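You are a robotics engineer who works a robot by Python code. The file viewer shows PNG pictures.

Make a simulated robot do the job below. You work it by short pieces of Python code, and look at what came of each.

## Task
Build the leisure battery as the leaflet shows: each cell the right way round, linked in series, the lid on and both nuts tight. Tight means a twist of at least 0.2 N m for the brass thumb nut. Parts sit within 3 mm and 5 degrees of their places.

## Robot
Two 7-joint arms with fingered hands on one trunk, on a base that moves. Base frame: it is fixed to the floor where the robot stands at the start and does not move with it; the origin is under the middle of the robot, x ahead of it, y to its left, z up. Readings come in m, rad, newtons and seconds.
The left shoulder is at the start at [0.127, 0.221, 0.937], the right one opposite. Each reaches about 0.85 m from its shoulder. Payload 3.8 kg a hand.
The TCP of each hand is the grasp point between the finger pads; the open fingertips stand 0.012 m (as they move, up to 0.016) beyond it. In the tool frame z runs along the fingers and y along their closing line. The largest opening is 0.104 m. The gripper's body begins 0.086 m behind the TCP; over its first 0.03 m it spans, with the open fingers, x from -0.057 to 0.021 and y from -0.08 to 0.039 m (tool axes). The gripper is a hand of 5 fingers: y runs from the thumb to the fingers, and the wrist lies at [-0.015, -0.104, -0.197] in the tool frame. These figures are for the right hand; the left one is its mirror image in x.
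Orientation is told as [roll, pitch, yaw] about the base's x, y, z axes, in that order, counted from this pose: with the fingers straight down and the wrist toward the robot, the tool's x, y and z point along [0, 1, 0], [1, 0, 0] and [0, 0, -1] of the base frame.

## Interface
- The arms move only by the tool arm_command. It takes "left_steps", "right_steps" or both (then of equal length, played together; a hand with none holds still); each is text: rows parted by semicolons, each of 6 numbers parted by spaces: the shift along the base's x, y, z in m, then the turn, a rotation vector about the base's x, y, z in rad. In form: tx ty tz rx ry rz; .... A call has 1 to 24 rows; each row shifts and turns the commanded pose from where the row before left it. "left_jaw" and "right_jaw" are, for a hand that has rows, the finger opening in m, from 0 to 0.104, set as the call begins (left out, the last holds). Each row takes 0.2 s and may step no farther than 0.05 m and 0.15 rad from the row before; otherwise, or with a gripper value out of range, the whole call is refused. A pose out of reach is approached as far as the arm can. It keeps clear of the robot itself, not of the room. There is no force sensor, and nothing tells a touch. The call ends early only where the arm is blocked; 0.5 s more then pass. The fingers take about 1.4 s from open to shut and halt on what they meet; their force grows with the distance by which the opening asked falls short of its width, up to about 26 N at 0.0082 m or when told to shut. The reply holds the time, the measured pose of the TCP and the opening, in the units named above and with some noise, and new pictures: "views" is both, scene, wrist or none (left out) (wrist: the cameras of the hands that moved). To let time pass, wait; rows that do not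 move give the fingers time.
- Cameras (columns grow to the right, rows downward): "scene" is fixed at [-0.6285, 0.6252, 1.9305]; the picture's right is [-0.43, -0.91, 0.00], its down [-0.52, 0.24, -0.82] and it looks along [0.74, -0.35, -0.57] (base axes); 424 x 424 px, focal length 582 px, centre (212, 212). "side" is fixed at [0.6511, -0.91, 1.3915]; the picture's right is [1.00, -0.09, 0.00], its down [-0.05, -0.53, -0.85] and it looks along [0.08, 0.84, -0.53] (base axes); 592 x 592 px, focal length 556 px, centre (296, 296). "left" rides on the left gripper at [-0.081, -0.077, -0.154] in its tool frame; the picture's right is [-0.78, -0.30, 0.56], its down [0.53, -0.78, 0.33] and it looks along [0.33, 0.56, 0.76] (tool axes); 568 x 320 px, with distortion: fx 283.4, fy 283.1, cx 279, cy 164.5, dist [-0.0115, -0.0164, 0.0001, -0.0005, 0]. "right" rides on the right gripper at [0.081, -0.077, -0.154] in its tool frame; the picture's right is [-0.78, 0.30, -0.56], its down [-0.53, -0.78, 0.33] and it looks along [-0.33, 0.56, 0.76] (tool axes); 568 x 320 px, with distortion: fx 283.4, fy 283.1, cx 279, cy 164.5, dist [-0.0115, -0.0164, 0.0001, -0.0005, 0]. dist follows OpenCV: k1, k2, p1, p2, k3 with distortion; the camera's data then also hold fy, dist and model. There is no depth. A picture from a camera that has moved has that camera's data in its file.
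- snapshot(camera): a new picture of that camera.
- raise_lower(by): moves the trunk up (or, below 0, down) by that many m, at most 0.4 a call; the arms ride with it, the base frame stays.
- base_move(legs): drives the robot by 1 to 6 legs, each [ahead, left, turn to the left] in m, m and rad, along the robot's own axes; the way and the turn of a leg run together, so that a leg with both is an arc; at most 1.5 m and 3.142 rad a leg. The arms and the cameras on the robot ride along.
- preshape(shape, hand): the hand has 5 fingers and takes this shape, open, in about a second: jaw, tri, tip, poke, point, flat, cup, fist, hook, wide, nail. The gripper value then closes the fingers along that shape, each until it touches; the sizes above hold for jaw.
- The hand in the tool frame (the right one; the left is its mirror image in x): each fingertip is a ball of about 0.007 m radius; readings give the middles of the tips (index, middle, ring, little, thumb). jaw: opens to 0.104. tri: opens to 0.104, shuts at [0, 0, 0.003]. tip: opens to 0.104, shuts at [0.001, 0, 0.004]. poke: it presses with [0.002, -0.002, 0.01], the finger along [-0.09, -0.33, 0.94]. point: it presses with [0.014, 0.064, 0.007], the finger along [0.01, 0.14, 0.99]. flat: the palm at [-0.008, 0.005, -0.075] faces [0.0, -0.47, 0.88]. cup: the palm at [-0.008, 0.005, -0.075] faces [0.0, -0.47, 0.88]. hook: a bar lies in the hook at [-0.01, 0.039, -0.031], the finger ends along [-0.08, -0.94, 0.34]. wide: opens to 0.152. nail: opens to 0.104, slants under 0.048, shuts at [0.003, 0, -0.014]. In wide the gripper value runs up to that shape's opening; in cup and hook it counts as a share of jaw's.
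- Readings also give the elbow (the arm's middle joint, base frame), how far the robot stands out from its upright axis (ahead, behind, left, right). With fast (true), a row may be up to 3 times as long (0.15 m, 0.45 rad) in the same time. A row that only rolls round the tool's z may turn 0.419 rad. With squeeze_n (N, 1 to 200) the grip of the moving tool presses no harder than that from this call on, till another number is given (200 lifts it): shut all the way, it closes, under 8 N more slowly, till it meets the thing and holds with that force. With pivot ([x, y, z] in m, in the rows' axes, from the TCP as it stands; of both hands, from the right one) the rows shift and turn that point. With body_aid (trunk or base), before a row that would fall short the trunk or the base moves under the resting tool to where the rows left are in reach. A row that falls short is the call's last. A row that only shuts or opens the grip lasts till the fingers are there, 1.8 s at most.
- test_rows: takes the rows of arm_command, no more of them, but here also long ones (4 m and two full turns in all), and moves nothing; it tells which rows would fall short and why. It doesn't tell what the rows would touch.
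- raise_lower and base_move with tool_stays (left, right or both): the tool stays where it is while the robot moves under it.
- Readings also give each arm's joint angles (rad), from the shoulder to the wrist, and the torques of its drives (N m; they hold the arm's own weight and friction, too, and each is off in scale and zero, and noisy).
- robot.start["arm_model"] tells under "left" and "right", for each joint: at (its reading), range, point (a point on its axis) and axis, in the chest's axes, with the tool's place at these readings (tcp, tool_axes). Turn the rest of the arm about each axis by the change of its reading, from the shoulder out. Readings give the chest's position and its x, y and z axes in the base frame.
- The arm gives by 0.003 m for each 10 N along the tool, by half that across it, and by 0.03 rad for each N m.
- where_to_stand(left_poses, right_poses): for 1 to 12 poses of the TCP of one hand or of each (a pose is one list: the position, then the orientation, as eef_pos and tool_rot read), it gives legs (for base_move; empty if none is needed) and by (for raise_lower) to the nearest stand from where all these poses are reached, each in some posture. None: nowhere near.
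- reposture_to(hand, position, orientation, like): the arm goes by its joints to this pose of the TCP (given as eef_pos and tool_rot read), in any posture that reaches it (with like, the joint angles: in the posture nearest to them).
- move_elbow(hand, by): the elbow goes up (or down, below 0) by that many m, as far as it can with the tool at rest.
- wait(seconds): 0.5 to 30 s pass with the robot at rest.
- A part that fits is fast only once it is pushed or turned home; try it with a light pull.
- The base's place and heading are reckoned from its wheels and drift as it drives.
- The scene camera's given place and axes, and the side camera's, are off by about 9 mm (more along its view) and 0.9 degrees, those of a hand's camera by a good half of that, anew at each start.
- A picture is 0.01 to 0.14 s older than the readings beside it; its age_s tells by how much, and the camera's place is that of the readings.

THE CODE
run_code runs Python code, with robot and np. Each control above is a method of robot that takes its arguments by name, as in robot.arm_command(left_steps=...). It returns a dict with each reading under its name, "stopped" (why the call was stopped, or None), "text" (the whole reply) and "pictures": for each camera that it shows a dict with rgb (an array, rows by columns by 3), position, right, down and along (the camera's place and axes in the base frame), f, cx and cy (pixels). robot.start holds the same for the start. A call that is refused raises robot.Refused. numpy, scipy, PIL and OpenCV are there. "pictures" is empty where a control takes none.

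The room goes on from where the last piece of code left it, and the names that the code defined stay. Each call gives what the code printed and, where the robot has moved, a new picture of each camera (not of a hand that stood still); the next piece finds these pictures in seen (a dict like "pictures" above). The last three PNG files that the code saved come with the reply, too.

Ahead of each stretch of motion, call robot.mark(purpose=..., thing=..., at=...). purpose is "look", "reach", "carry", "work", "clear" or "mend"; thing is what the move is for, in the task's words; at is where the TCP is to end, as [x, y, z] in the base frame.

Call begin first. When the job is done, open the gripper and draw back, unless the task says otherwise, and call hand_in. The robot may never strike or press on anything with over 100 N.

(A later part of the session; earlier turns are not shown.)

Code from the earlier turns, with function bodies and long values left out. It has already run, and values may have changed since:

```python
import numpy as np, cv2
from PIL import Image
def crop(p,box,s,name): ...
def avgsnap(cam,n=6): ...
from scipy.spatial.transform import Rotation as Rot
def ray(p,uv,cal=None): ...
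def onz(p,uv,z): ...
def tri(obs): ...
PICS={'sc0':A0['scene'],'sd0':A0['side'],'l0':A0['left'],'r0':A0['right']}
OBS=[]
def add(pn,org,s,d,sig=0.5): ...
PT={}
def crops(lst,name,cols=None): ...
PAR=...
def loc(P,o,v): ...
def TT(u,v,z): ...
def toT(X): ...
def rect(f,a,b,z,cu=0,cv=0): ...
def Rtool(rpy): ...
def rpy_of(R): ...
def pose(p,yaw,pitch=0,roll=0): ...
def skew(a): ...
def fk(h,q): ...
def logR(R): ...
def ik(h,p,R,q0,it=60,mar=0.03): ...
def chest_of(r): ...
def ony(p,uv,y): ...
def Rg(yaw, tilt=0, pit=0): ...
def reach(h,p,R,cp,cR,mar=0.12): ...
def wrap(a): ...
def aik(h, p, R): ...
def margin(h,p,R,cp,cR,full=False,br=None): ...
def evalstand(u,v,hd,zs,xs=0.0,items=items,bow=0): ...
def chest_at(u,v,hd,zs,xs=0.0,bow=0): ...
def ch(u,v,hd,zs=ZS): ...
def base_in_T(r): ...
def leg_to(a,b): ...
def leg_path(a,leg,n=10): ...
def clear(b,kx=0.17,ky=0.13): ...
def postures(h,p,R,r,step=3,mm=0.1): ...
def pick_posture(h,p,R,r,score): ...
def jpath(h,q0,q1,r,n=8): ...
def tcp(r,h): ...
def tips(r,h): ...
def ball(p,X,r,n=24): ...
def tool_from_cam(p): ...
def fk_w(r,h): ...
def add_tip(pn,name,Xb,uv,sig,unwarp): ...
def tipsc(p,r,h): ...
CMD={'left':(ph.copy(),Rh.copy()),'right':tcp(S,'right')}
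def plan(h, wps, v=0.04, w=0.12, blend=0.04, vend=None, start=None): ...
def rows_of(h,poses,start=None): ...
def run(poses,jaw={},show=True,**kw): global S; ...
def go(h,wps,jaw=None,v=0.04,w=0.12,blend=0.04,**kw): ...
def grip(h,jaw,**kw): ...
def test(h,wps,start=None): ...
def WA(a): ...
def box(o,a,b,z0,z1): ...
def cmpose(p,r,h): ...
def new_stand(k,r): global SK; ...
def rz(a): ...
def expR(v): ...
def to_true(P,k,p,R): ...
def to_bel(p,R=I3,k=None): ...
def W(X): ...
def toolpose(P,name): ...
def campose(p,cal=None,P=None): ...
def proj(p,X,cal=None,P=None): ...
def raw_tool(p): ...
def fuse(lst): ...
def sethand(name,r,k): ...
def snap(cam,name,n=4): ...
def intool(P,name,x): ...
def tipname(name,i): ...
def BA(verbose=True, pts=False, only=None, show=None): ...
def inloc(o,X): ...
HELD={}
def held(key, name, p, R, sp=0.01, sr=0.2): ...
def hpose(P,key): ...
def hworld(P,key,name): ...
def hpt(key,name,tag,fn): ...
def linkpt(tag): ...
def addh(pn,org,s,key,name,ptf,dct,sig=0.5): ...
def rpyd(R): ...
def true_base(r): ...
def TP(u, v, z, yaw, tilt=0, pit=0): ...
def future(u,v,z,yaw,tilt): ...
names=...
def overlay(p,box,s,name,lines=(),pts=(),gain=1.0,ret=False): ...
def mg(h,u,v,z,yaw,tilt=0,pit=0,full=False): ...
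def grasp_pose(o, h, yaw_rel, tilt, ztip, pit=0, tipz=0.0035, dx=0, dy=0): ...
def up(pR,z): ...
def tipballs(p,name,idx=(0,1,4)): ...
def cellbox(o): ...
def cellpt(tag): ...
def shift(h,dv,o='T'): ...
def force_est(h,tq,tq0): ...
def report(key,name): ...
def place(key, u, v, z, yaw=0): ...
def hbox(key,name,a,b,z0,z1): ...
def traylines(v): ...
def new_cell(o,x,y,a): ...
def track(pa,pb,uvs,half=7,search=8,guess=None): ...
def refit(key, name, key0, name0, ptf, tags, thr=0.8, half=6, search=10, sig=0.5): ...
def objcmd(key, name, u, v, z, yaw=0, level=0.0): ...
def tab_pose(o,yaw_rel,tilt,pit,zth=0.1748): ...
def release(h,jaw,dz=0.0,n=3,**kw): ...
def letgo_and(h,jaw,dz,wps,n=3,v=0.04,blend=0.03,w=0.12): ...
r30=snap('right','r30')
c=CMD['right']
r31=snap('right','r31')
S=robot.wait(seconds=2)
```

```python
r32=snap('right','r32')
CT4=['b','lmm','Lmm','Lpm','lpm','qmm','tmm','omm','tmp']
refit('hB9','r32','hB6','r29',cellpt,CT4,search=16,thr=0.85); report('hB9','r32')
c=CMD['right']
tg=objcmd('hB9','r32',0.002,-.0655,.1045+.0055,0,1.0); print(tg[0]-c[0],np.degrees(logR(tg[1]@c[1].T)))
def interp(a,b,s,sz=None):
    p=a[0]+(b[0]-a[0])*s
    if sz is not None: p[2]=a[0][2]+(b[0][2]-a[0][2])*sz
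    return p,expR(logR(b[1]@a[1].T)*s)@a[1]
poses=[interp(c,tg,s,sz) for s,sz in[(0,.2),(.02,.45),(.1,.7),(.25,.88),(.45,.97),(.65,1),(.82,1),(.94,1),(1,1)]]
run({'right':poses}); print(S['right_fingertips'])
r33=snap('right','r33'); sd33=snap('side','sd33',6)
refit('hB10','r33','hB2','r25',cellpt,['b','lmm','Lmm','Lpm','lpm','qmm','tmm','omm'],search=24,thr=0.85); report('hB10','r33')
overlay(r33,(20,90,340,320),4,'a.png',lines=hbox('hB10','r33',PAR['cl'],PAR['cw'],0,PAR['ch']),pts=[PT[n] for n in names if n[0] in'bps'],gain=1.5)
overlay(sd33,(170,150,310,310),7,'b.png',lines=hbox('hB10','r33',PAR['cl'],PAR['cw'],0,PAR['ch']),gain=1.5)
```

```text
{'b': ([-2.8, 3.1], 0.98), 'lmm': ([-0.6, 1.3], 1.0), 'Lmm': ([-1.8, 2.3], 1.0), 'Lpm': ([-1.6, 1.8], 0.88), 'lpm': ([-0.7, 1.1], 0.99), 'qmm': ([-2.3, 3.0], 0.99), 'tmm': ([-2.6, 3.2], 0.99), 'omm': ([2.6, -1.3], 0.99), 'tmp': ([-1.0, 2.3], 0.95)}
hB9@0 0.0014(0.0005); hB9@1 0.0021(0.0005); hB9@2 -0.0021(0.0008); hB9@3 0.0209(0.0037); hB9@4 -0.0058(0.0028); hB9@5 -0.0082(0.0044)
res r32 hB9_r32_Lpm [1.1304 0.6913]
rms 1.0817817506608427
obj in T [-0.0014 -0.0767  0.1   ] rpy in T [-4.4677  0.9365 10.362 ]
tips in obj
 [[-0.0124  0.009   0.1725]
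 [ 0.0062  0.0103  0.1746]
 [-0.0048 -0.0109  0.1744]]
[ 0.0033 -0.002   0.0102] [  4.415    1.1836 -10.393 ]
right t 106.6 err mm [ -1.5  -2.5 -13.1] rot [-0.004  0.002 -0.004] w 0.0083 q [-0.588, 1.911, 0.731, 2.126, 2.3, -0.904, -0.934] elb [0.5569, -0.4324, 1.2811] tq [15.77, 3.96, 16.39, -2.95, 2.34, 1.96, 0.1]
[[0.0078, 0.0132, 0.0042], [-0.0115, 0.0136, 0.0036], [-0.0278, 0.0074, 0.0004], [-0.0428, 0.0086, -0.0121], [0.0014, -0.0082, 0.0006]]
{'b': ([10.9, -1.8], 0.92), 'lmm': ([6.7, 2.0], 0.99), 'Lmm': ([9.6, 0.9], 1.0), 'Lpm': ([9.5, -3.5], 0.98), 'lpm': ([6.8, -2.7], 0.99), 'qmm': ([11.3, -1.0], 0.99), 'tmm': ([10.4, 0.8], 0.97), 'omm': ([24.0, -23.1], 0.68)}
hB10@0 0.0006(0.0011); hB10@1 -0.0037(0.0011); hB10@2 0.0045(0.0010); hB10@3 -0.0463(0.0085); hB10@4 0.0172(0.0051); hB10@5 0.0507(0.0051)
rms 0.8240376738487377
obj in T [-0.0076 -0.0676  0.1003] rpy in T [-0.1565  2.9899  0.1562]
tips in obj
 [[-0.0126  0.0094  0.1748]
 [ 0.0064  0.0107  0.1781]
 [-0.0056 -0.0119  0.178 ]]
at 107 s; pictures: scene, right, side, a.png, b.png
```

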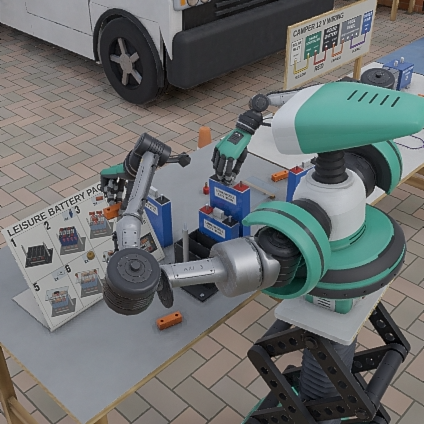

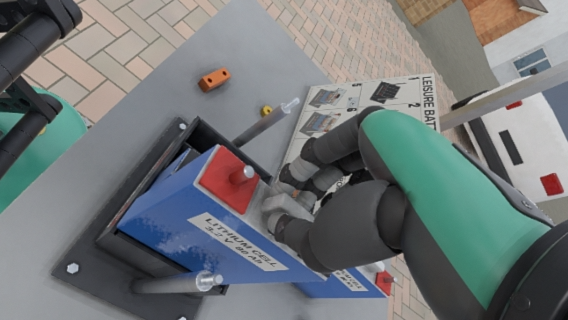

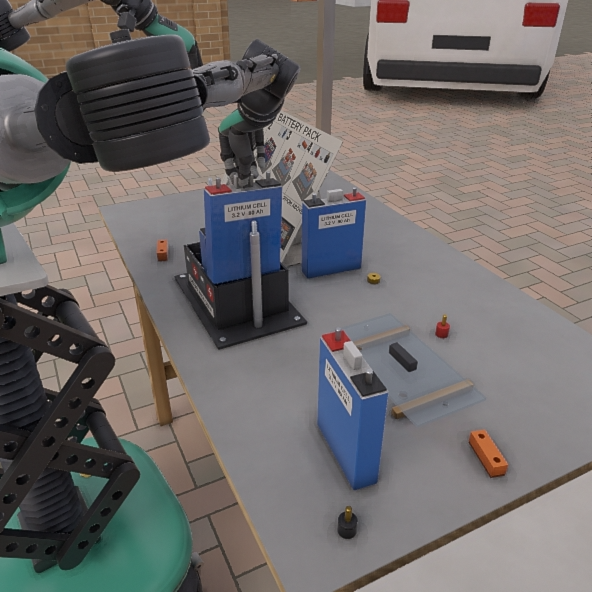

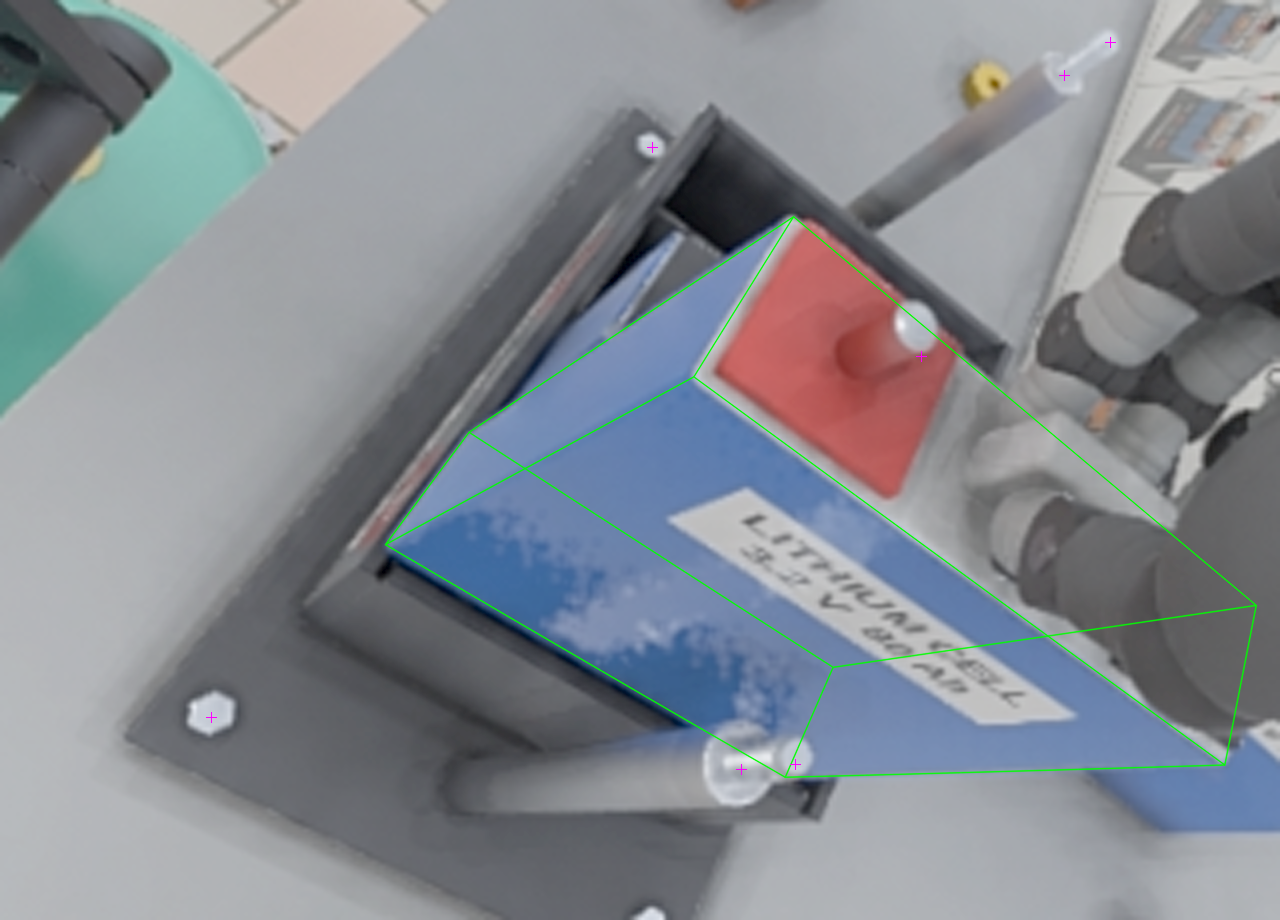

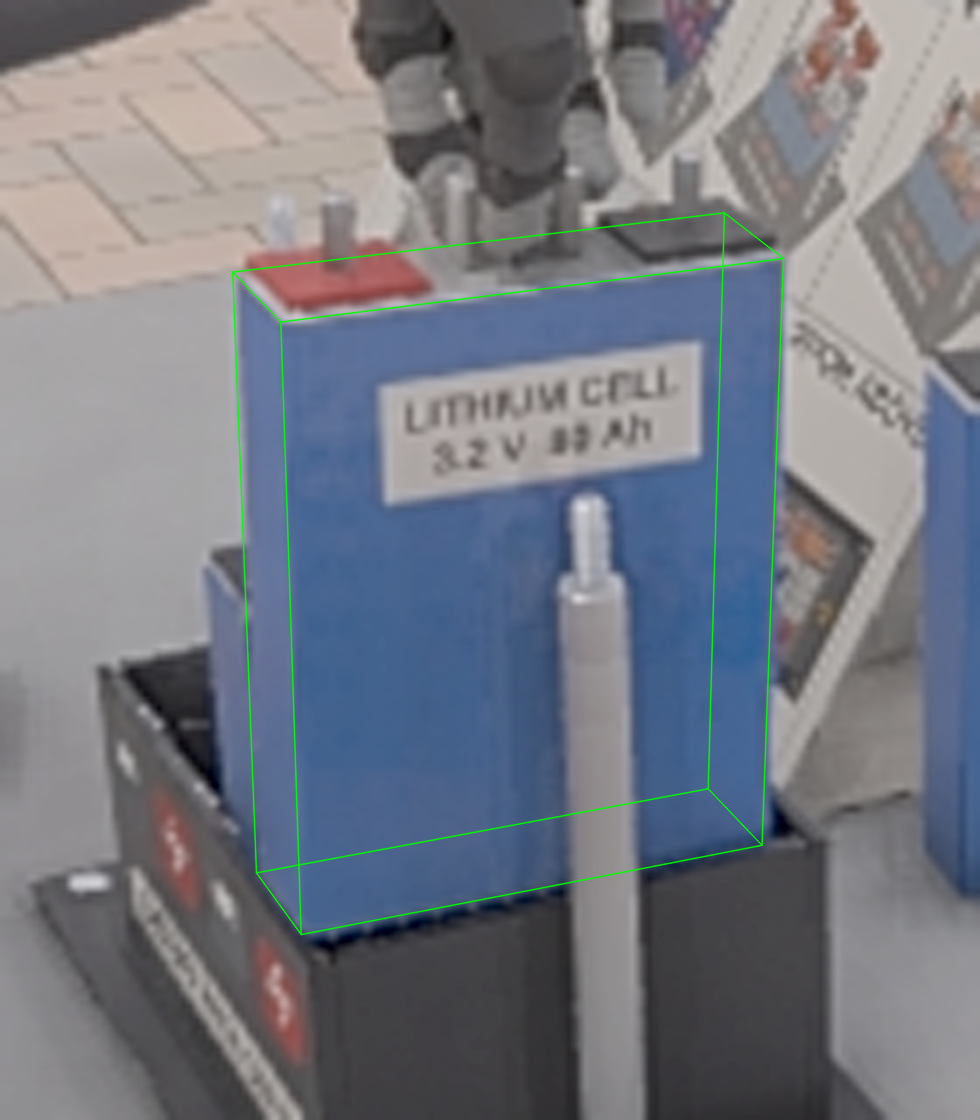

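```python
add('r33',(20,90),4,dict(bFR=(211,712),bFL=(651,145),sR=(738,763),pR=(793,757),sL=(1062,74)),0.5)
addh('r33',(20,90),4,'hB10','r33',cellpt,dict(omm=(387,545)),0.6)
addh('sd33',(170,150),7,'hB10','r33',cellpt,dict(omm=(300,935),opm=(768,843),Lmm=(378,385),lmm=(386,505),Lpm=(703,342),lpm=(700,457),b=(338,200)),0.5)
BA(only=['r33','sd33'],show=['hB10@']); report('hB10','r33')
p,R=hworld(PAR,'hB10','r33'); o=toT(p)
du,dv=0.0005-o[0],-.066-o[1]; print(du,dv)
poses=[shift('right',[du*s,dv*s,z]) for s,z in[(.08,.0005),(.3,.001),(.6,.001),(.85,.001),(1,.0005),(1,-.002),(1,-.006),(1,-.011),(1,-.016),(.9,-.020)]]
tq0=np.array(S['right_joint torques'])
run({'right':poses}); print(S['right_fingertips'],force_est('right',S['right_joint torques'],tq0))
r34=snap('right','r34'); sd34=snap('side','sd34',6)
refit('hB11','r34','hB10','r33',cellpt,['b','lmm','Lmm','Lpm','lpm','qmm','tmm'],search=14,thr=0.85); report('hB11','r34')
overlay(r34,(20,90,340,320),4,'a.png',lines=hbox('hB11','r34',PAR['cl'],PAR['cw'],0,PAR['ch']),pts=[PT[n] for n in names if n[0] in'bps'],gain=1.5)
```

```text
hB10@0 0.0007(0.0004); hB10@1 -0.0035(0.0005); hB10@2 0.0047(0.0006); hB10@3 -0.0453(0.0033); hB10@4 0.0165(0.0025); hB10@5 0.0507(0.0038)
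rms 0.6497072894277475
obj in T [-0.0067 -0.0684  0.101 ] rpy in T [-0.1162  2.9456  0.1578]
tips in obj
 [[-0.0125  0.0095  0.1746]
 [ 0.0064  0.0107  0.1779]
 [-0.0055 -0.0118  0.1779]]
0.007190758393016992 0.0024239578939467127
right t 108.9 err mm [-3.8 -0.1  4.2] rot [ 0.006  0.003 -0.003] w 0.0082 q [-0.614, 1.936, 0.738, 2.107, 2.316, -0.878, -0.958] elb [0.5639, -0.4306, 1.2846] tq [6.9, 3.4, 5.79, -3.58, -1.72, 0.43, -0.25]
[[0.0049, 0.0128, 0.0036], [-0.0094, 0.0147, 0.0047], [-0.0274, 0.0077, 0.0005], [-0.0428, 0.0086, -0.0121], [-0.0005, -0.0075, 0.0012]] (np.float64(-26.023245528420116), array([  8.1137,  -5.1026, -27.085 ]))
{'b': ([-2.3, 7.2], 0.98), 'lmm': ([-0.6, 14.0], 0.9), 'Lmm': ([2.0, 12.5], 0.96), 'Lpm': ([5.7, -4.0], 0.97), 'lpm': ([3.5, -1.0], 0.96), 'qmm': ([1.9, 7.2], 0.96), 'tmm': ([-2.0, 14.0], 0.84)}
hB11@0 0.0044(0.0018); hB11@1 -0.0045(0.0025); hB11@2 -0.0021(0.0023); hB11@3 -0.0331(0.0190); hB11@4 -0.0112(0.0078); hB11@5 0.1184(0.0097)
res r34 hB11_r34_b [-0.0168  1.2825]
res r34 hB11_r34_lmm [ 1.1241 -3.7762]
res r34 hB11_r34_Lmm [-1.5955 -2.0779]
res r34 hB11_r34_Lpm [-1.8228  0.3377]
res r34 hB11_r34_lpm [ 1.8667 -0.7349]
rms 3.2521145080254903
obj in T [ 0.0025 -0.0652  0.0964] rpy in T [-1.2667  2.0013  7.066 ]
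tips in obj
 [[-0.0107  0.0093  0.1782]
 [ 0.0037  0.0102  0.1792]
 [-0.007  -0.0115  0.1795]]
at 109 s; pictures: scene, right, left, side, a.png
```

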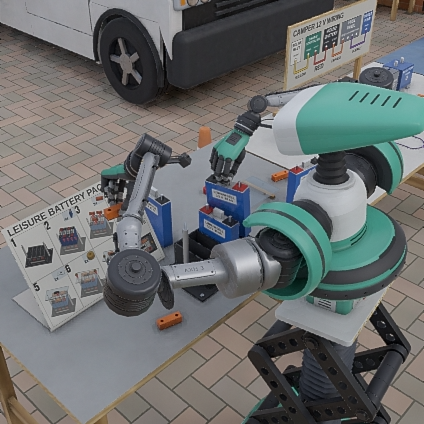

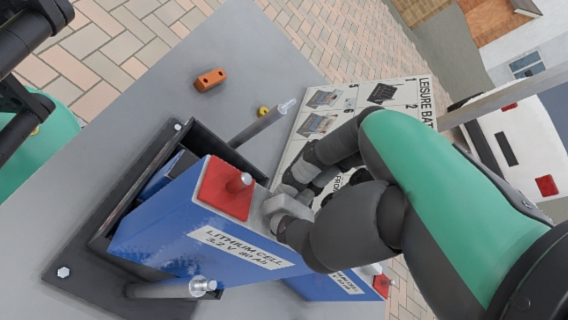

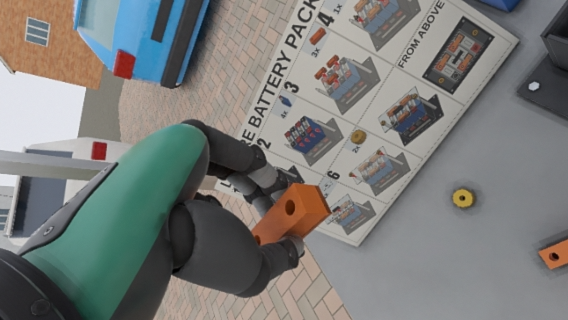

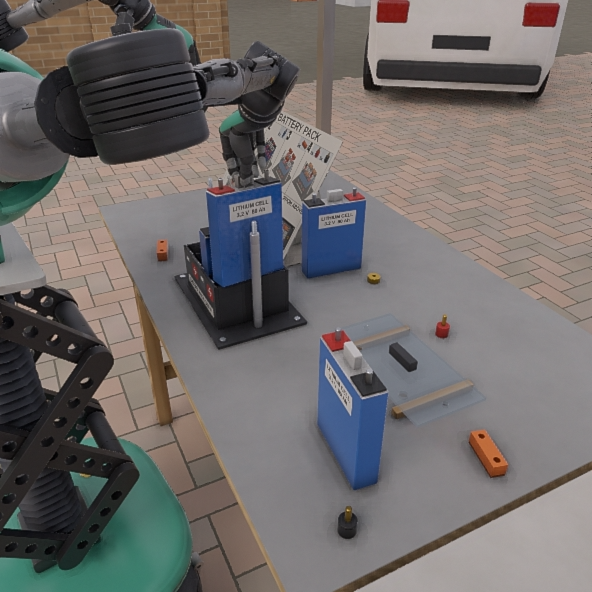

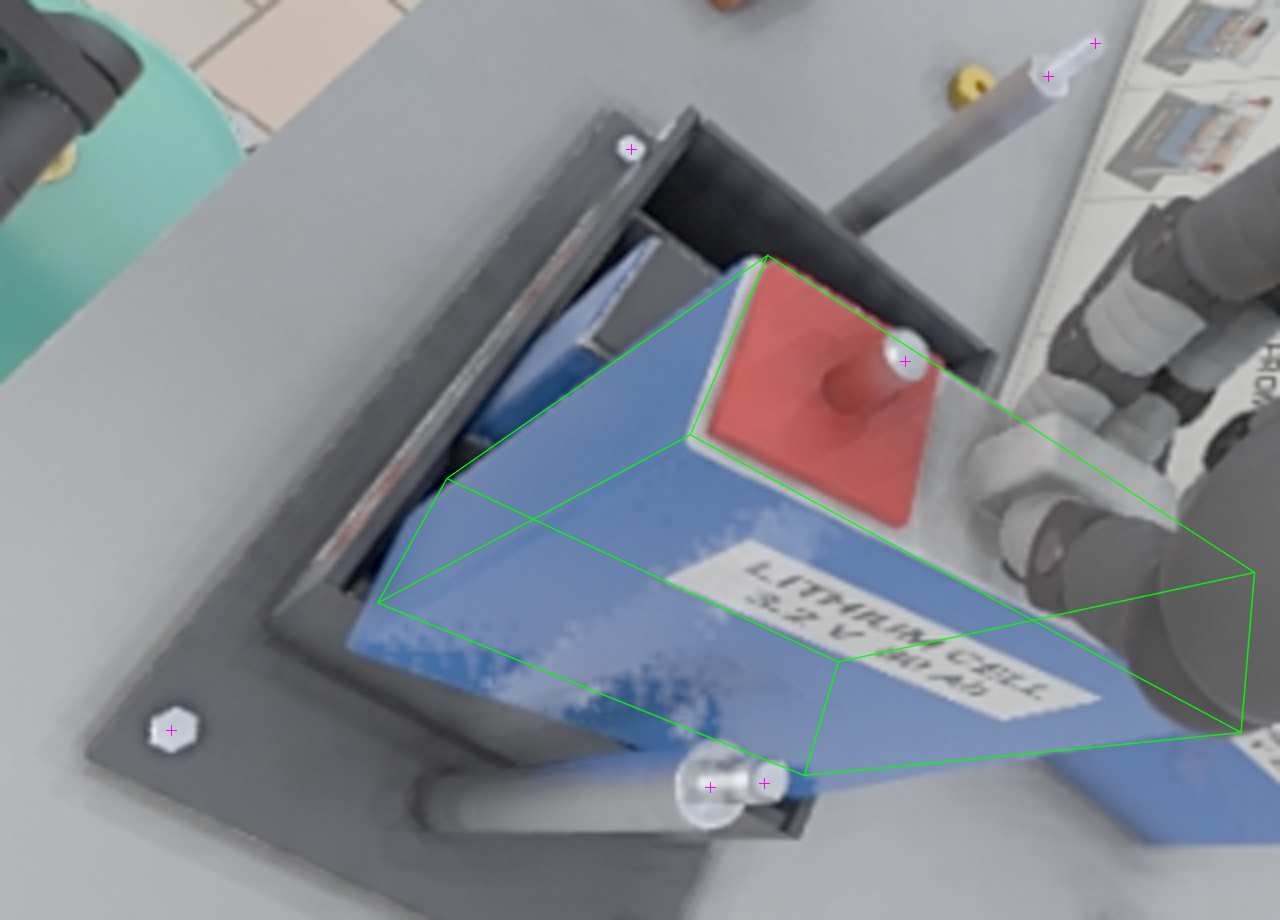

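```python
OBS[:]=[o for o in OBS if not o[1].startswith('hB11_')]
addh('r34',(20,90),4,'hB11','r34',cellpt,dict(b=(906,354),tmp=(755,256),tmm=(686,440),omm=(347,648),lmm=(666,579),Lmm=(753,538),Lpm=(1102,698),lpm=(1006,720),qmm=(908,527),qmp=(945,360)),0.5)
add('r34',(20,90),4,dict(bFR=(174,729),bFL=(630,148),sR=(711,784),pR=(765,780),sL=(1049,76)),0.5)
BA(only=['r34'],show=['hB11@']); report('hB11','r34')
def corners(key,name):
    p,R=hworld(PAR,key,name)
    for sx in(-1,1):
        for sy in(1,-1): print(sx,sy,toT(p+R@[sx*PAR['cl'],sy*PAR['cw'],0]))
    print('tab',toT(p+R@[0,0,.177]))
corners('hB11','r34')
for k,n in[('hC','r8'),('hE2','r15'),('hE5','r18'),('hB','r24'),('hB2','r25'),('hB10','r33'),('hB11','r34')]:
    p,R=hpose(PAR,k); Rrel=R.T; e=Rot.from_matrix(Rg(90).T@Rrel).as_rotvec()
    print(k,'hand rel. to cell about tool x,y,z',np.round(np.degrees(e),1),'tab in tool',p+R@[0,0,.177])
overlay(sd34,(170,150,310,310),7,'b.png',lines=hbox('hB11','r34',PAR['cl'],PAR['cw'],0,PAR['ch']),gain=1.5)
crop(PICS['r9'],(40,120,260,320),6,'a.png')
im=np.array(Image.open('a.png')); Image.fromarray((255*(im/255.)**0.5).astype(np.uint8)).save('a.png')
```

```text
hB11@0 0.0029(0.0005); hB11@1 -0.0147(0.0004); hB11@2 0.0021(0.0007); hB11@3 -0.0907(0.0034); hB11@4 -0.0108(0.0026); hB11@5 0.1612(0.0037)
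res r34 hB11_r34_qmm [ 0.3506 -1.0877]
rms 0.8994074901313758
obj in T [ 0.0013 -0.076   0.1008] rpy in T [-4.451   2.3087  9.5102]
tips in obj
 [[-0.008   0.0097  0.1751]
 [ 0.0064  0.01    0.1761]
 [-0.0052 -0.0112  0.1752]]
-1 1 [-0.0649 -0.0696  0.1021]
-1 -1 [-0.0591 -0.1036  0.1048]
1 1 [ 0.0617 -0.0483  0.0969]
1 -1 [ 0.0676 -0.0824  0.0996]
tab [ 0.0061 -0.0613  0.2771]
hC hand rel. to cell about tool x,y,z [-0.8 -9.6 -1.5] tab in tool [-0.0015 -0.0008  0.004 ]
hE2 hand rel. to cell about tool x,y,z [-6.4 -8.  -4.9] tab in tool [-0.0001 -0.0028  0.0031]
hE5 hand rel. to cell about tool x,y,z [-6.4 -7.7 -1.8] tab in tool [ 0.0008 -0.0031  0.0056]
hB hand rel. to cell about tool x,y,z [-1.6 -7.9 -7.9] tab in tool [0.0016 0.0012 0.0031]
hB2 hand rel. to cell about tool x,y,z [-1.1 -6.9 -6. ] tab in tool [-0.0001 -0.001   0.0069]
hB10 hand rel. to cell about tool x,y,z [-3.4 -8.  -3. ] tab in tool [-0.0045  0.0032  0.003 ]
hB11 hand rel. to cell about tool x,y,z [-8.  -7.8  6.6] tab in tool [-0.0045  0.0044  0.0016]
at 109 s; pictures: b.png, a.png
```

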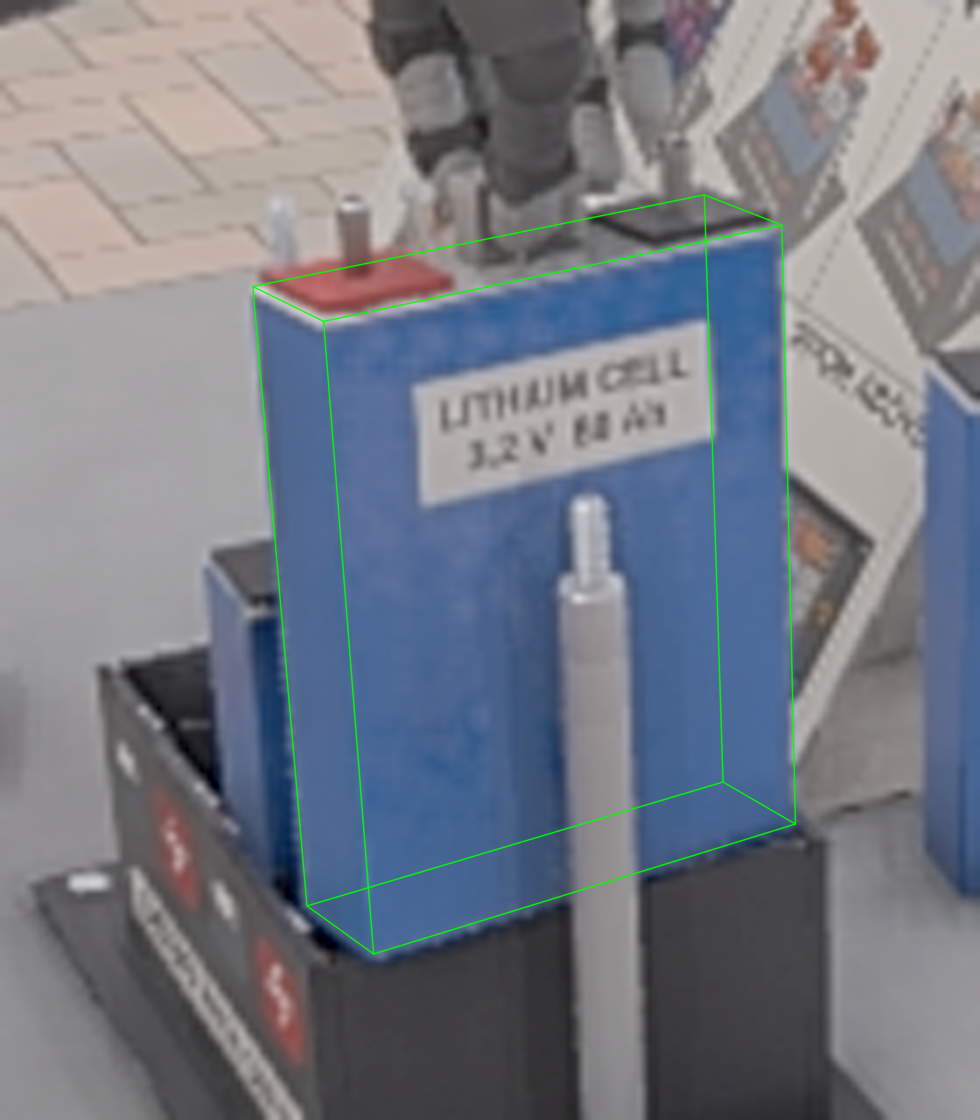

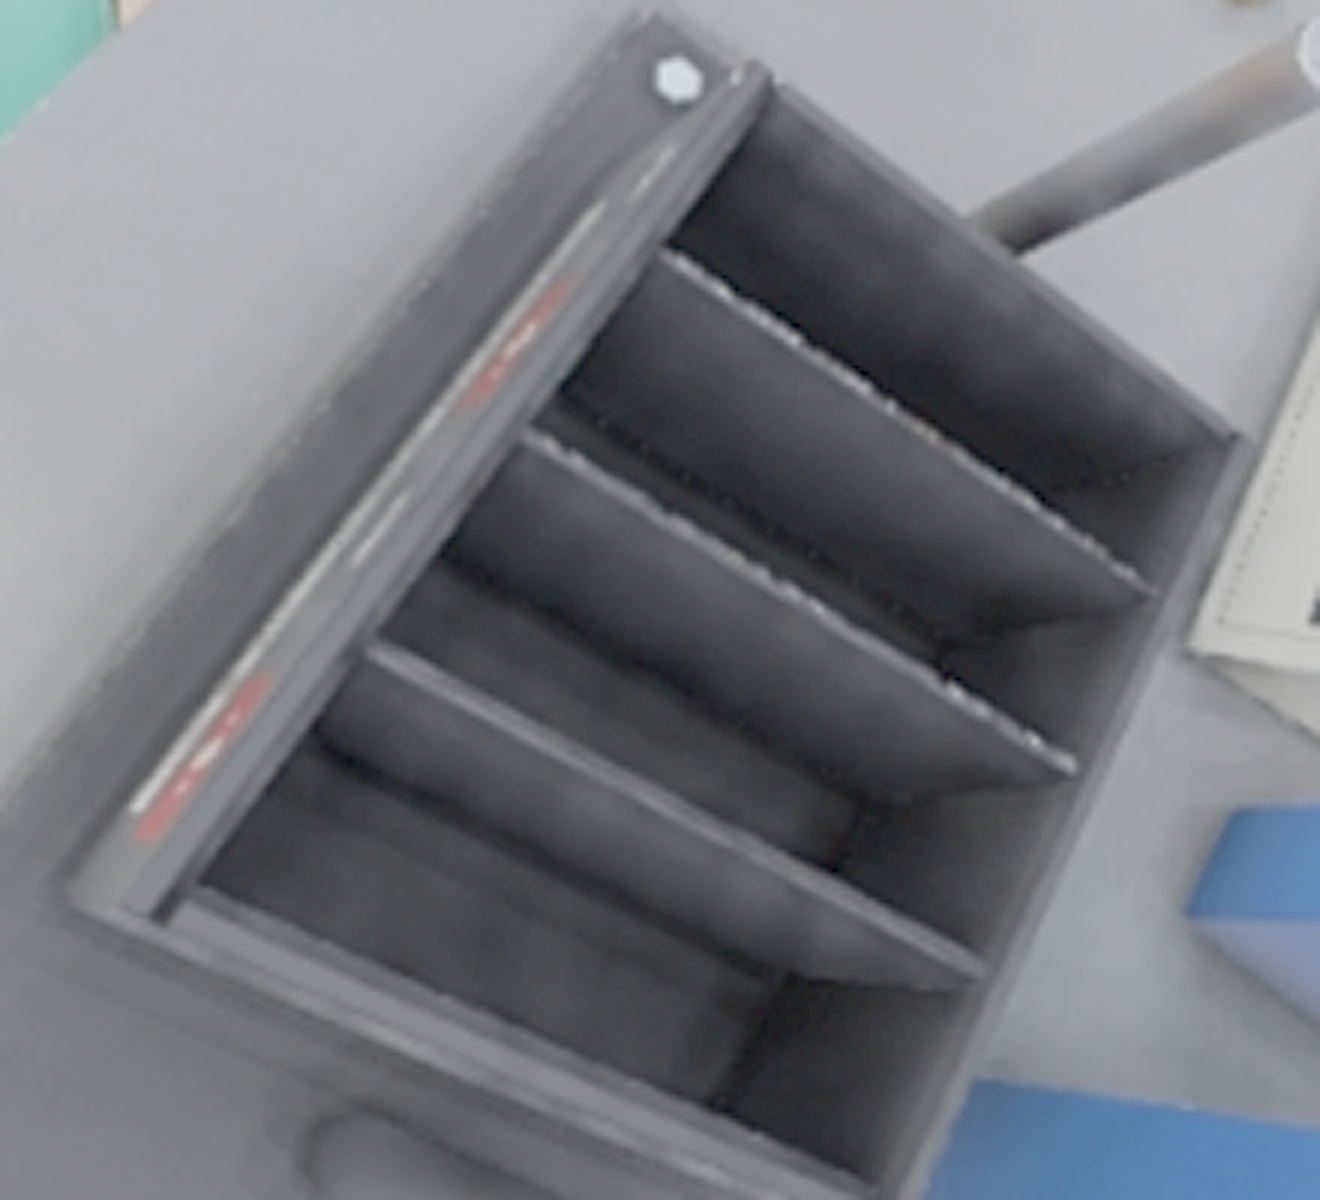

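```python
p=snap('side','sd35'); q=snap('scene','sc35'); r=snap('right','r35')
crop(p,(0,0,592,592),2,'a.png'); crop(q,(0,0,424,424),2.5,'b.png'); crop(r,(0,0,568,320),2.5,'c.png')
```

```text
at 109 s; pictures: a.png, b.png, c.png
```

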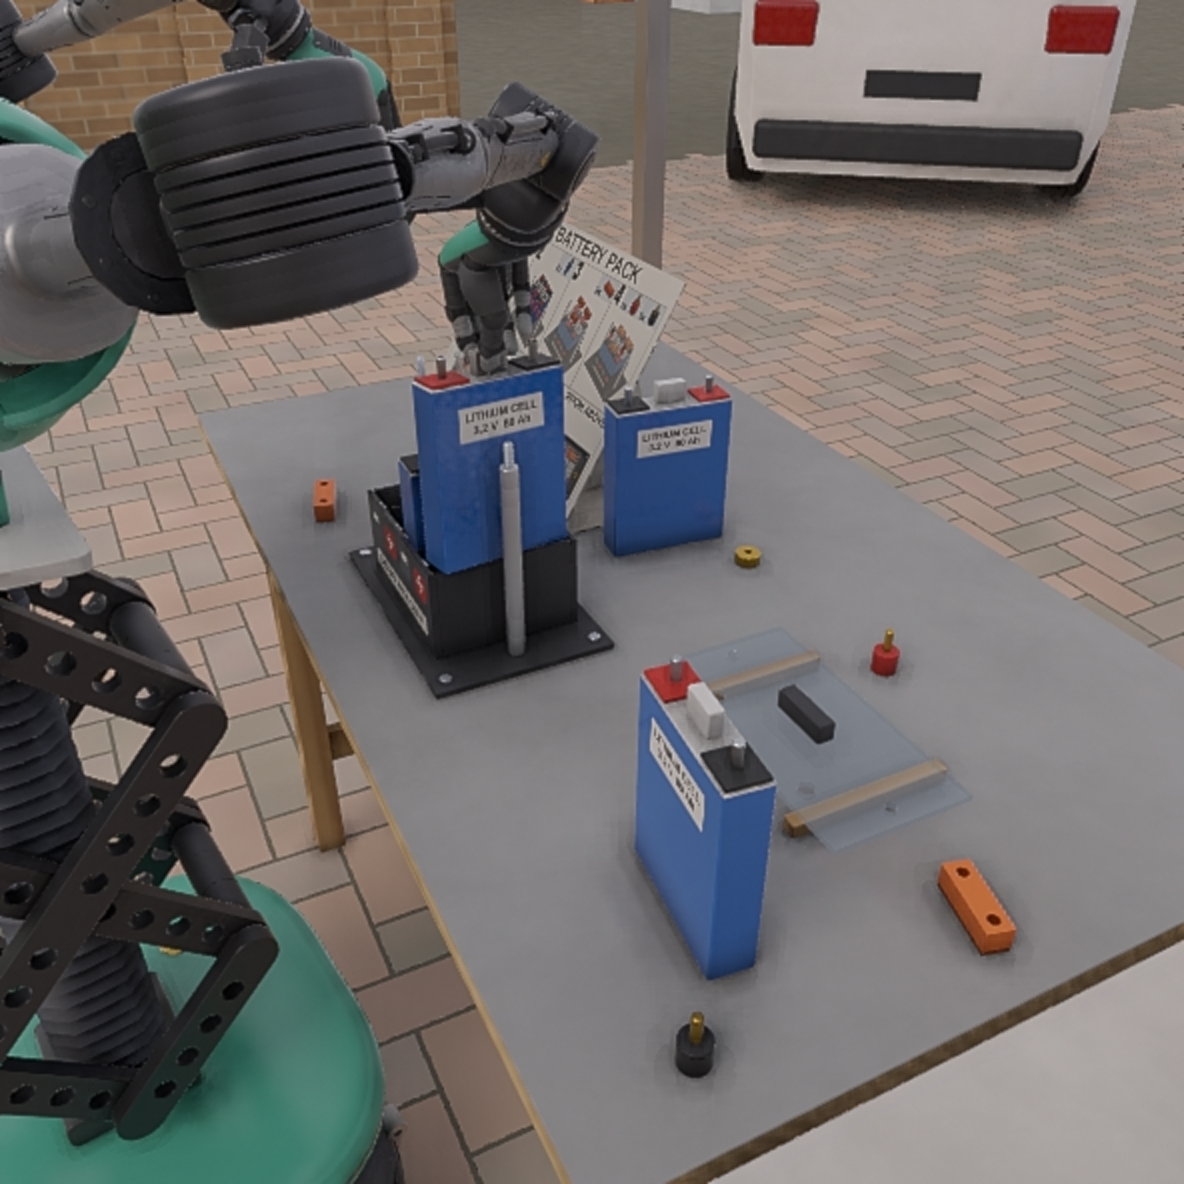

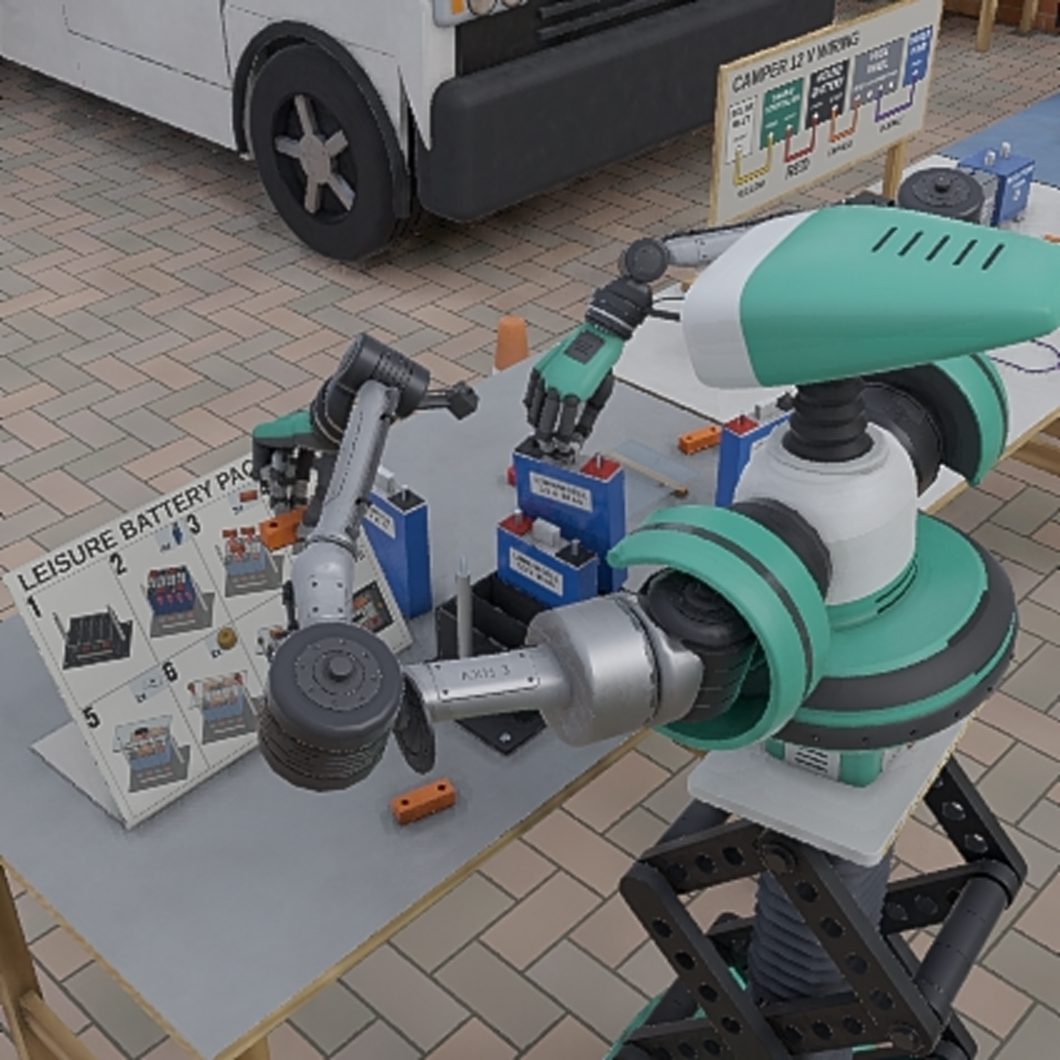

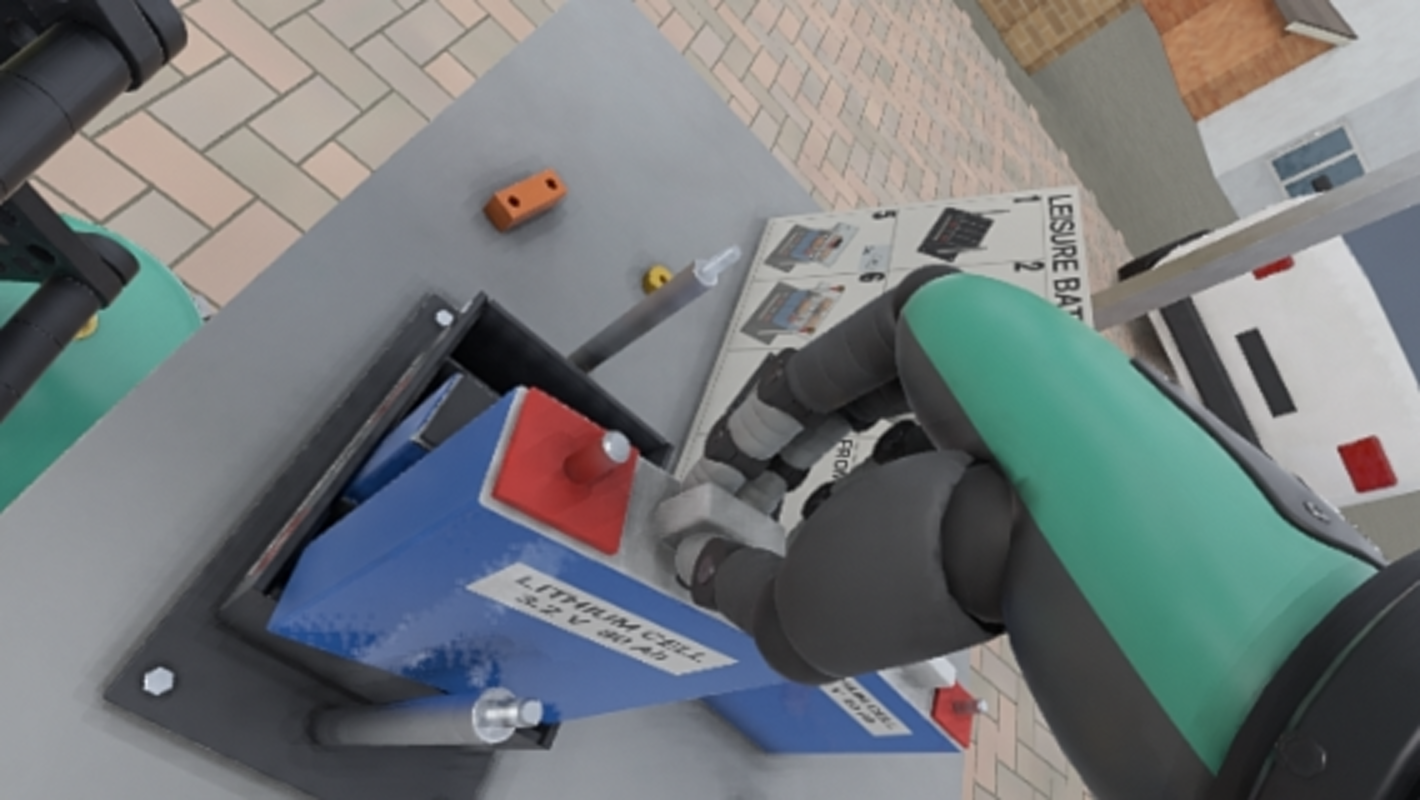

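```python
print(PICS['r35'].keys())
for n,p in PICS.items():
    if p.get('cam')=='right' and 'cmd' in p and int(''.join(c for c in n if c.isdigit()) or 0)>=12:
        t,Rt=toolpose(PAR,n); tb,Rb=to_bel(t,Rt); c=p['cmd']
        print(n,np.round(1000*(tb-c[0]),1),np.round(np.degrees(logR(Rb@c[1].T)),2),np.round(1000*np.array(p['tips'])[[0,1,4]],1).tolist())
for k in HELD:
    p,R=hpose(PAR,k)
    print(k,'tab in tool',np.round(1000*(p+R@[0,0,.177]),1))
```

```text
dict_keys(['position', 'right', 'down', 'along', 'f', 'cx', 'cy', 'fy', 'dist', 'model', 'age_s', 'rgb', 'cam', 'name', 'T', 'k', 'sg', 'tips', 'cmd'])
r12 [ 0.7  2.7 -3.5] [ 0.08  0.2  -0.16] [[6.9, 8.0, 5.0], [-10.2, 6.6, 6.7], [2.5, -12.7, 2.0]]
r13 [-0.4  2.3  3. ] [ 0.02 -0.14 -0.22] [[6.4, 16.8, 4.0], [-10.8, 17.1, 4.1], [0.1, -17.5, 3.0]]
r14 [0.4 3.4 3.1] [ 0.09 -0.05 -0.32] [[9.0, 6.0, 5.1], [-11.4, 6.7, 3.6], [0.9, -15.5, 3.2]]
r15 [-1.   1.3  1.1] [ 0.02  0.24 -0.15] [[6.8, 7.1, 4.5], [-11.9, 6.9, 3.8], [-0.3, -14.8, 2.9]]
r16 [-0.3  0.4  0.6] [-0.05  0.22  0.01] [[6.3, 6.3, 5.2], [-11.9, 6.9, 3.8], [0.4, -14.7, 3.2]]
r17 [-0.4  0.5  0.3] [-0.03  0.27  0.07] [[5.4, 4.9, 5.4], [-10.1, 5.9, 4.6], [0.4, -14.7, 3.2]]
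r18 [1.  0.7 3.4] [-0.12 -0.03  0.12] [[5.5, 5.7, 5.7], [-10.1, 5.9, 4.6], [1.1, -15.2, 3.1]]
r19 [ 1.4 -0.1  1.4] [-0.03  0.08 -0.04] [[5.5, 5.7, 5.7], [-10.1, 5.9, 4.6], [1.6, -15.5, 3.0]]
r20 [-0.3  0.9  1.7] [0.11 0.22 0.1 ] [[7.0, 6.4, 4.7], [-10.1, 5.9, 4.6], [1.6, -15.5, 3.0]]
r21 [-0.5  2.4  6.3] [ 0.19 -0.25  0.03] [[8.2, 5.3, 5.1], [-11.8, 5.8, 3.8], [1.6, -15.5, 3.0]]
r22 [-2.   0.9  1.5] [-0.25  0.15  0.28] [[6.0, 21.5, 4.2], [-11.1, 22.1, 3.9], [0.2, -22.2, 2.6]]
r23 [-0.2  0.1  1.4] [-0.2   0.12  0.28] [[6.1, 9.6, 3.4], [-11.8, 10.0, 4.1], [0.5, -11.0, 2.0]]
r24 [0.1 1.9 1.8] [-0.18  0.19  0.26] [[7.8, 11.4, 3.4], [-11.6, 8.8, 3.9], [2.2, -10.1, 1.8]]
r25 [-0.9  0.6  2.2] [-0.27  0.18 -0.08] [[2.2, 9.0, 3.0], [-8.7, 8.9, 3.2], [-0.6, -12.3, 3.2]]
r26 [-0.8 -0.5  0.3] [ 0.1   0.09 -0.17] [[3.8, 8.8, 3.1], [-10.0, 7.3, 4.4], [-0.6, -12.3, 3.2]]
r27 [-0.6 -2.4 -7.2] [ 0.05  0.3  -0.19] [[7.1, 8.5, 3.4], [-9.3, 9.5, 6.2], [-3.2, -11.8, 3.2]]
r28 [-1.4 -1.2  0.9] [ 0.31 -0.02 -0.27] [[6.0, 7.7, 1.4], [-9.7, 9.5, 5.3], [-3.5, -12.1, 3.1]]
r29 [-1.3 -0.6 -1.6] [ 0.4   0.36 -0.25] [[5.9, 17.6, 3.8], [-11.5, 17.6, 3.5], [-0.5, -12.3, 2.3]]
r30 [-1.9 -0.9 -4.3] [ 0.06  0.19 -0.09] [[5.1, 16.6, 3.8], [-11.3, 14.6, 3.4], [0.0, -12.8, 1.5]]
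r31 [-1.7 -2.1 -6.4] [-0.05  0.4  -0.03] [[5.8, 13.5, 4.0], [-10.8, 12.9, 4.1], [-0.5, -7.8, 1.2]]
r32 [-1.7 -2.1 -6.6] [-0.1   0.44 -0.07] [[7.3, 13.3, 4.0], [-11.5, 13.6, 3.6], [0.6, -6.9, 1.4]]
r33 [ -0.8  -2.9 -12.9] [-0.23  0.24 -0.25] [[7.8, 13.2, 4.2], [-11.5, 13.6, 3.6], [1.4, -8.2, 0.6]]
r34 [-4.5 -0.6  5. ] [ 0.34  0.09 -0.18] [[4.9, 12.8, 3.6], [-9.4, 14.7, 4.7], [-0.5, -7.5, 1.2]]
r35 [-4.8 -0.1  4.9] [ 0.35  0.08 -0.16] [[4.9, 12.8, 3.6], [-9.4, 14.7, 4.7], [-0.5, -7.5, 1.2]]
hL2 tab in tool [  60.5    0.5 -151. ]
hC tab in tool [-1.5 -0.8  4. ]
hE tab in tool [ 1.1 -2.2  4.9]
hE2 tab in tool [-0.1 -2.8  3.1]
hE3 tab in tool [-0.2 -3.3  3.7]
hE4 tab in tool [ 0.5 -3.5  4.3]
hE5 tab in tool [ 0.8 -3.1  5.6]
hE6 tab in tool [ 1.4 -3.9  5. ]
hE7 tab in tool [ 1.4 -3.5  6.6]
hE8 tab in tool [ 1.2 -3.1  6.6]
hB tab in tool [1.6 1.2 3.1]
hB2 tab in tool [-0.1 -1.   6.9]
hB3 tab in tool [-1.7 -0.3  3.5]
hB4 tab in tool [-1.1 -1.1  8.5]
hB5 tab in tool [-1.5 -1.   7.5]
hB6 tab in tool [-4.9  5.6 -2.1]
hB7 tab in tool [-5.4  4.9 -1.1]
hB8 tab in tool [-5.1  3.4  0.1]
hB9 tab in tool [-5.   3.8 -0. ]
hB10 tab in tool [-4.5  3.2  3. ]
hB11 tab in tool [-4.5  4.4  1.6]
at 109 s; pictures: none, as the robot has not moved
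```

```python
h='right'
# re-sync my command with the real one
CMD[h]=(CMD[h][0]+np.array([-0.0017,-0.0021,-0.0078]),CMD[h][1])
pE,RE=hpose(PAR,'hE2'); print('E2 obj axes in tool\n',np.round(RE,3))
po,Ro=hworld(PAR,'hB11','r34'); pB,RB=hpose(PAR,'hB11'); print(np.round(RB,3))
Rt=Ro@Rg(93,-8,-6.5)
pt=po+Ro@np.array([0,0,0.177])-Rt@np.array([0,-0.0028,0.003])
tipsE=np.array([[0.0068,0.0071,0.0045],[-0.0119,0.0069,0.0038],[-0.0003,-0.0148,0.0029]])
print('tips in obj',np.round((pt+tipsE@Rt.T-po)@Ro,4))
op=np.array([[0.006,0.019,0.004],[-0.011,0.019,0.004],[0.0,-0.019,0.0028]])
print('open tips in obj',np.round((pt+op@Rt.T-po)@Ro,4))
tg=to_bel(pt,Rt); print(np.round(1000*(tg[0]-CMD[h][0]),1),np.degrees(logR(tg[1]@CMD[h][1].T)),np.round(1000*(tg[0]-tcp(S,h)[0]),1))
print([o[1:3] for o in OBS if o[0]=='r34'])
```

```text
E2 obj axes in tool
 [[-0.987 -0.076 -0.144]
 [-0.092  0.99   0.105]
 [ 0.134  0.117 -0.984]]
[[-0.984  0.124 -0.127]
 [ 0.105  0.984  0.146]
 [ 0.143  0.13  -0.981]]
tips in obj [[-0.0072  0.0096  0.1757]
 [ 0.0112  0.0103  0.179 ]
 [ 0.0011 -0.0119  0.1758]]
open tips in obj [[-0.0073  0.0214  0.1776]
 [ 0.0095  0.0223  0.18  ]
 [ 0.0011 -0.0161  0.1754]]
[-2.3  9.5 15. ] [-1.047  -0.5828  9.8403] [-0.2  7.5  3. ]
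[('hB11_r34_b', array([246.5, 178.5])), ('hB11_r34_tmp', array([208.75, 154.  ])), ('hB11_r34_tmm', array([191.5, 200. ])), ('hB11_r34_omm', array([106.75, 252.  ])), ('hB11_r34_lmm', array([186.5 , 234.75])), ('hB11_r34_Lmm', array([208.25, 224.5 ])), ('hB11_r34_Lpm', array([295.5, 264.5])), ('hB11_r34_lpm', array([271.5, 270. ])), ('hB11_r34_qmm', array([247.  , 221.75])), ('hB11_r34_qmp', array([256.25, 180.  ])), ('bFR', array([ 63.5 , 272.25])), ('bFL', array([177.5, 127. ])), ('sR', array([197.75, 286.  ])), ('pR', array([211.25, 285.  ])), ('sL', array([282.25, 109.  ]))]
at 109 s; pictures: none, as the robot has not moved
```

```python
robot.mark(purpose='mend',thing='cell for slot 4: grip its tab anew',at=[float(x) for x in tg[0]])
c=(CMD[h][0]+np.array([-0.001,0.001,0.0095]),CMD[h][1])
run({h:[interp(CMD[h],c,0.6),c]})
a=CMD[h]
run({h:[interp(a,tg,s) for s in (0.15,0.5,0.85,1.0)]},{h:0.024})
r=snap('right','r36'); sd=snap('side','sd36')
print(S['right_fingertips'])
crop(r,(60,90,380,320),4,'a.png'); crop(sd,(160,130,330,350),5,'b.png')
```

```text
right t 109.6 err mm [-0.8 -1.   4.8] rot [ 0.004  0.005 -0.003] w 0.008 q [-0.607, 1.936, 0.74, 2.105, 2.32, -0.89, -0.955] elb [0.5651, -0.4331, 1.2859] tq [11.09, 3.86, 11.19, -3.66, 0.39, 1.26, -0.09]
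right t 111.7 err mm [-0.4 -0.1 -0.8] rot [ 0.     0.002 -0.004] w 0.0239 q [-0.691, 2.032, 0.808, 2.018, 2.426, -0.965, -1.141] elb [0.5801, -0.4072, 1.2968] tq [10.34, 3.59, 9.87, -2.21, 0.88, 0.5, -0.06]
[[0.0063, 0.0191, 0.0037], [-0.0104, 0.0187, 0.0038], [-0.028, 0.0187, 0.0001], [-0.0428, 0.0218, -0.0117], [0.0001, -0.0194, 0.003]]
at 112 s; pictures: scene, right, side, a.png, b.png
```

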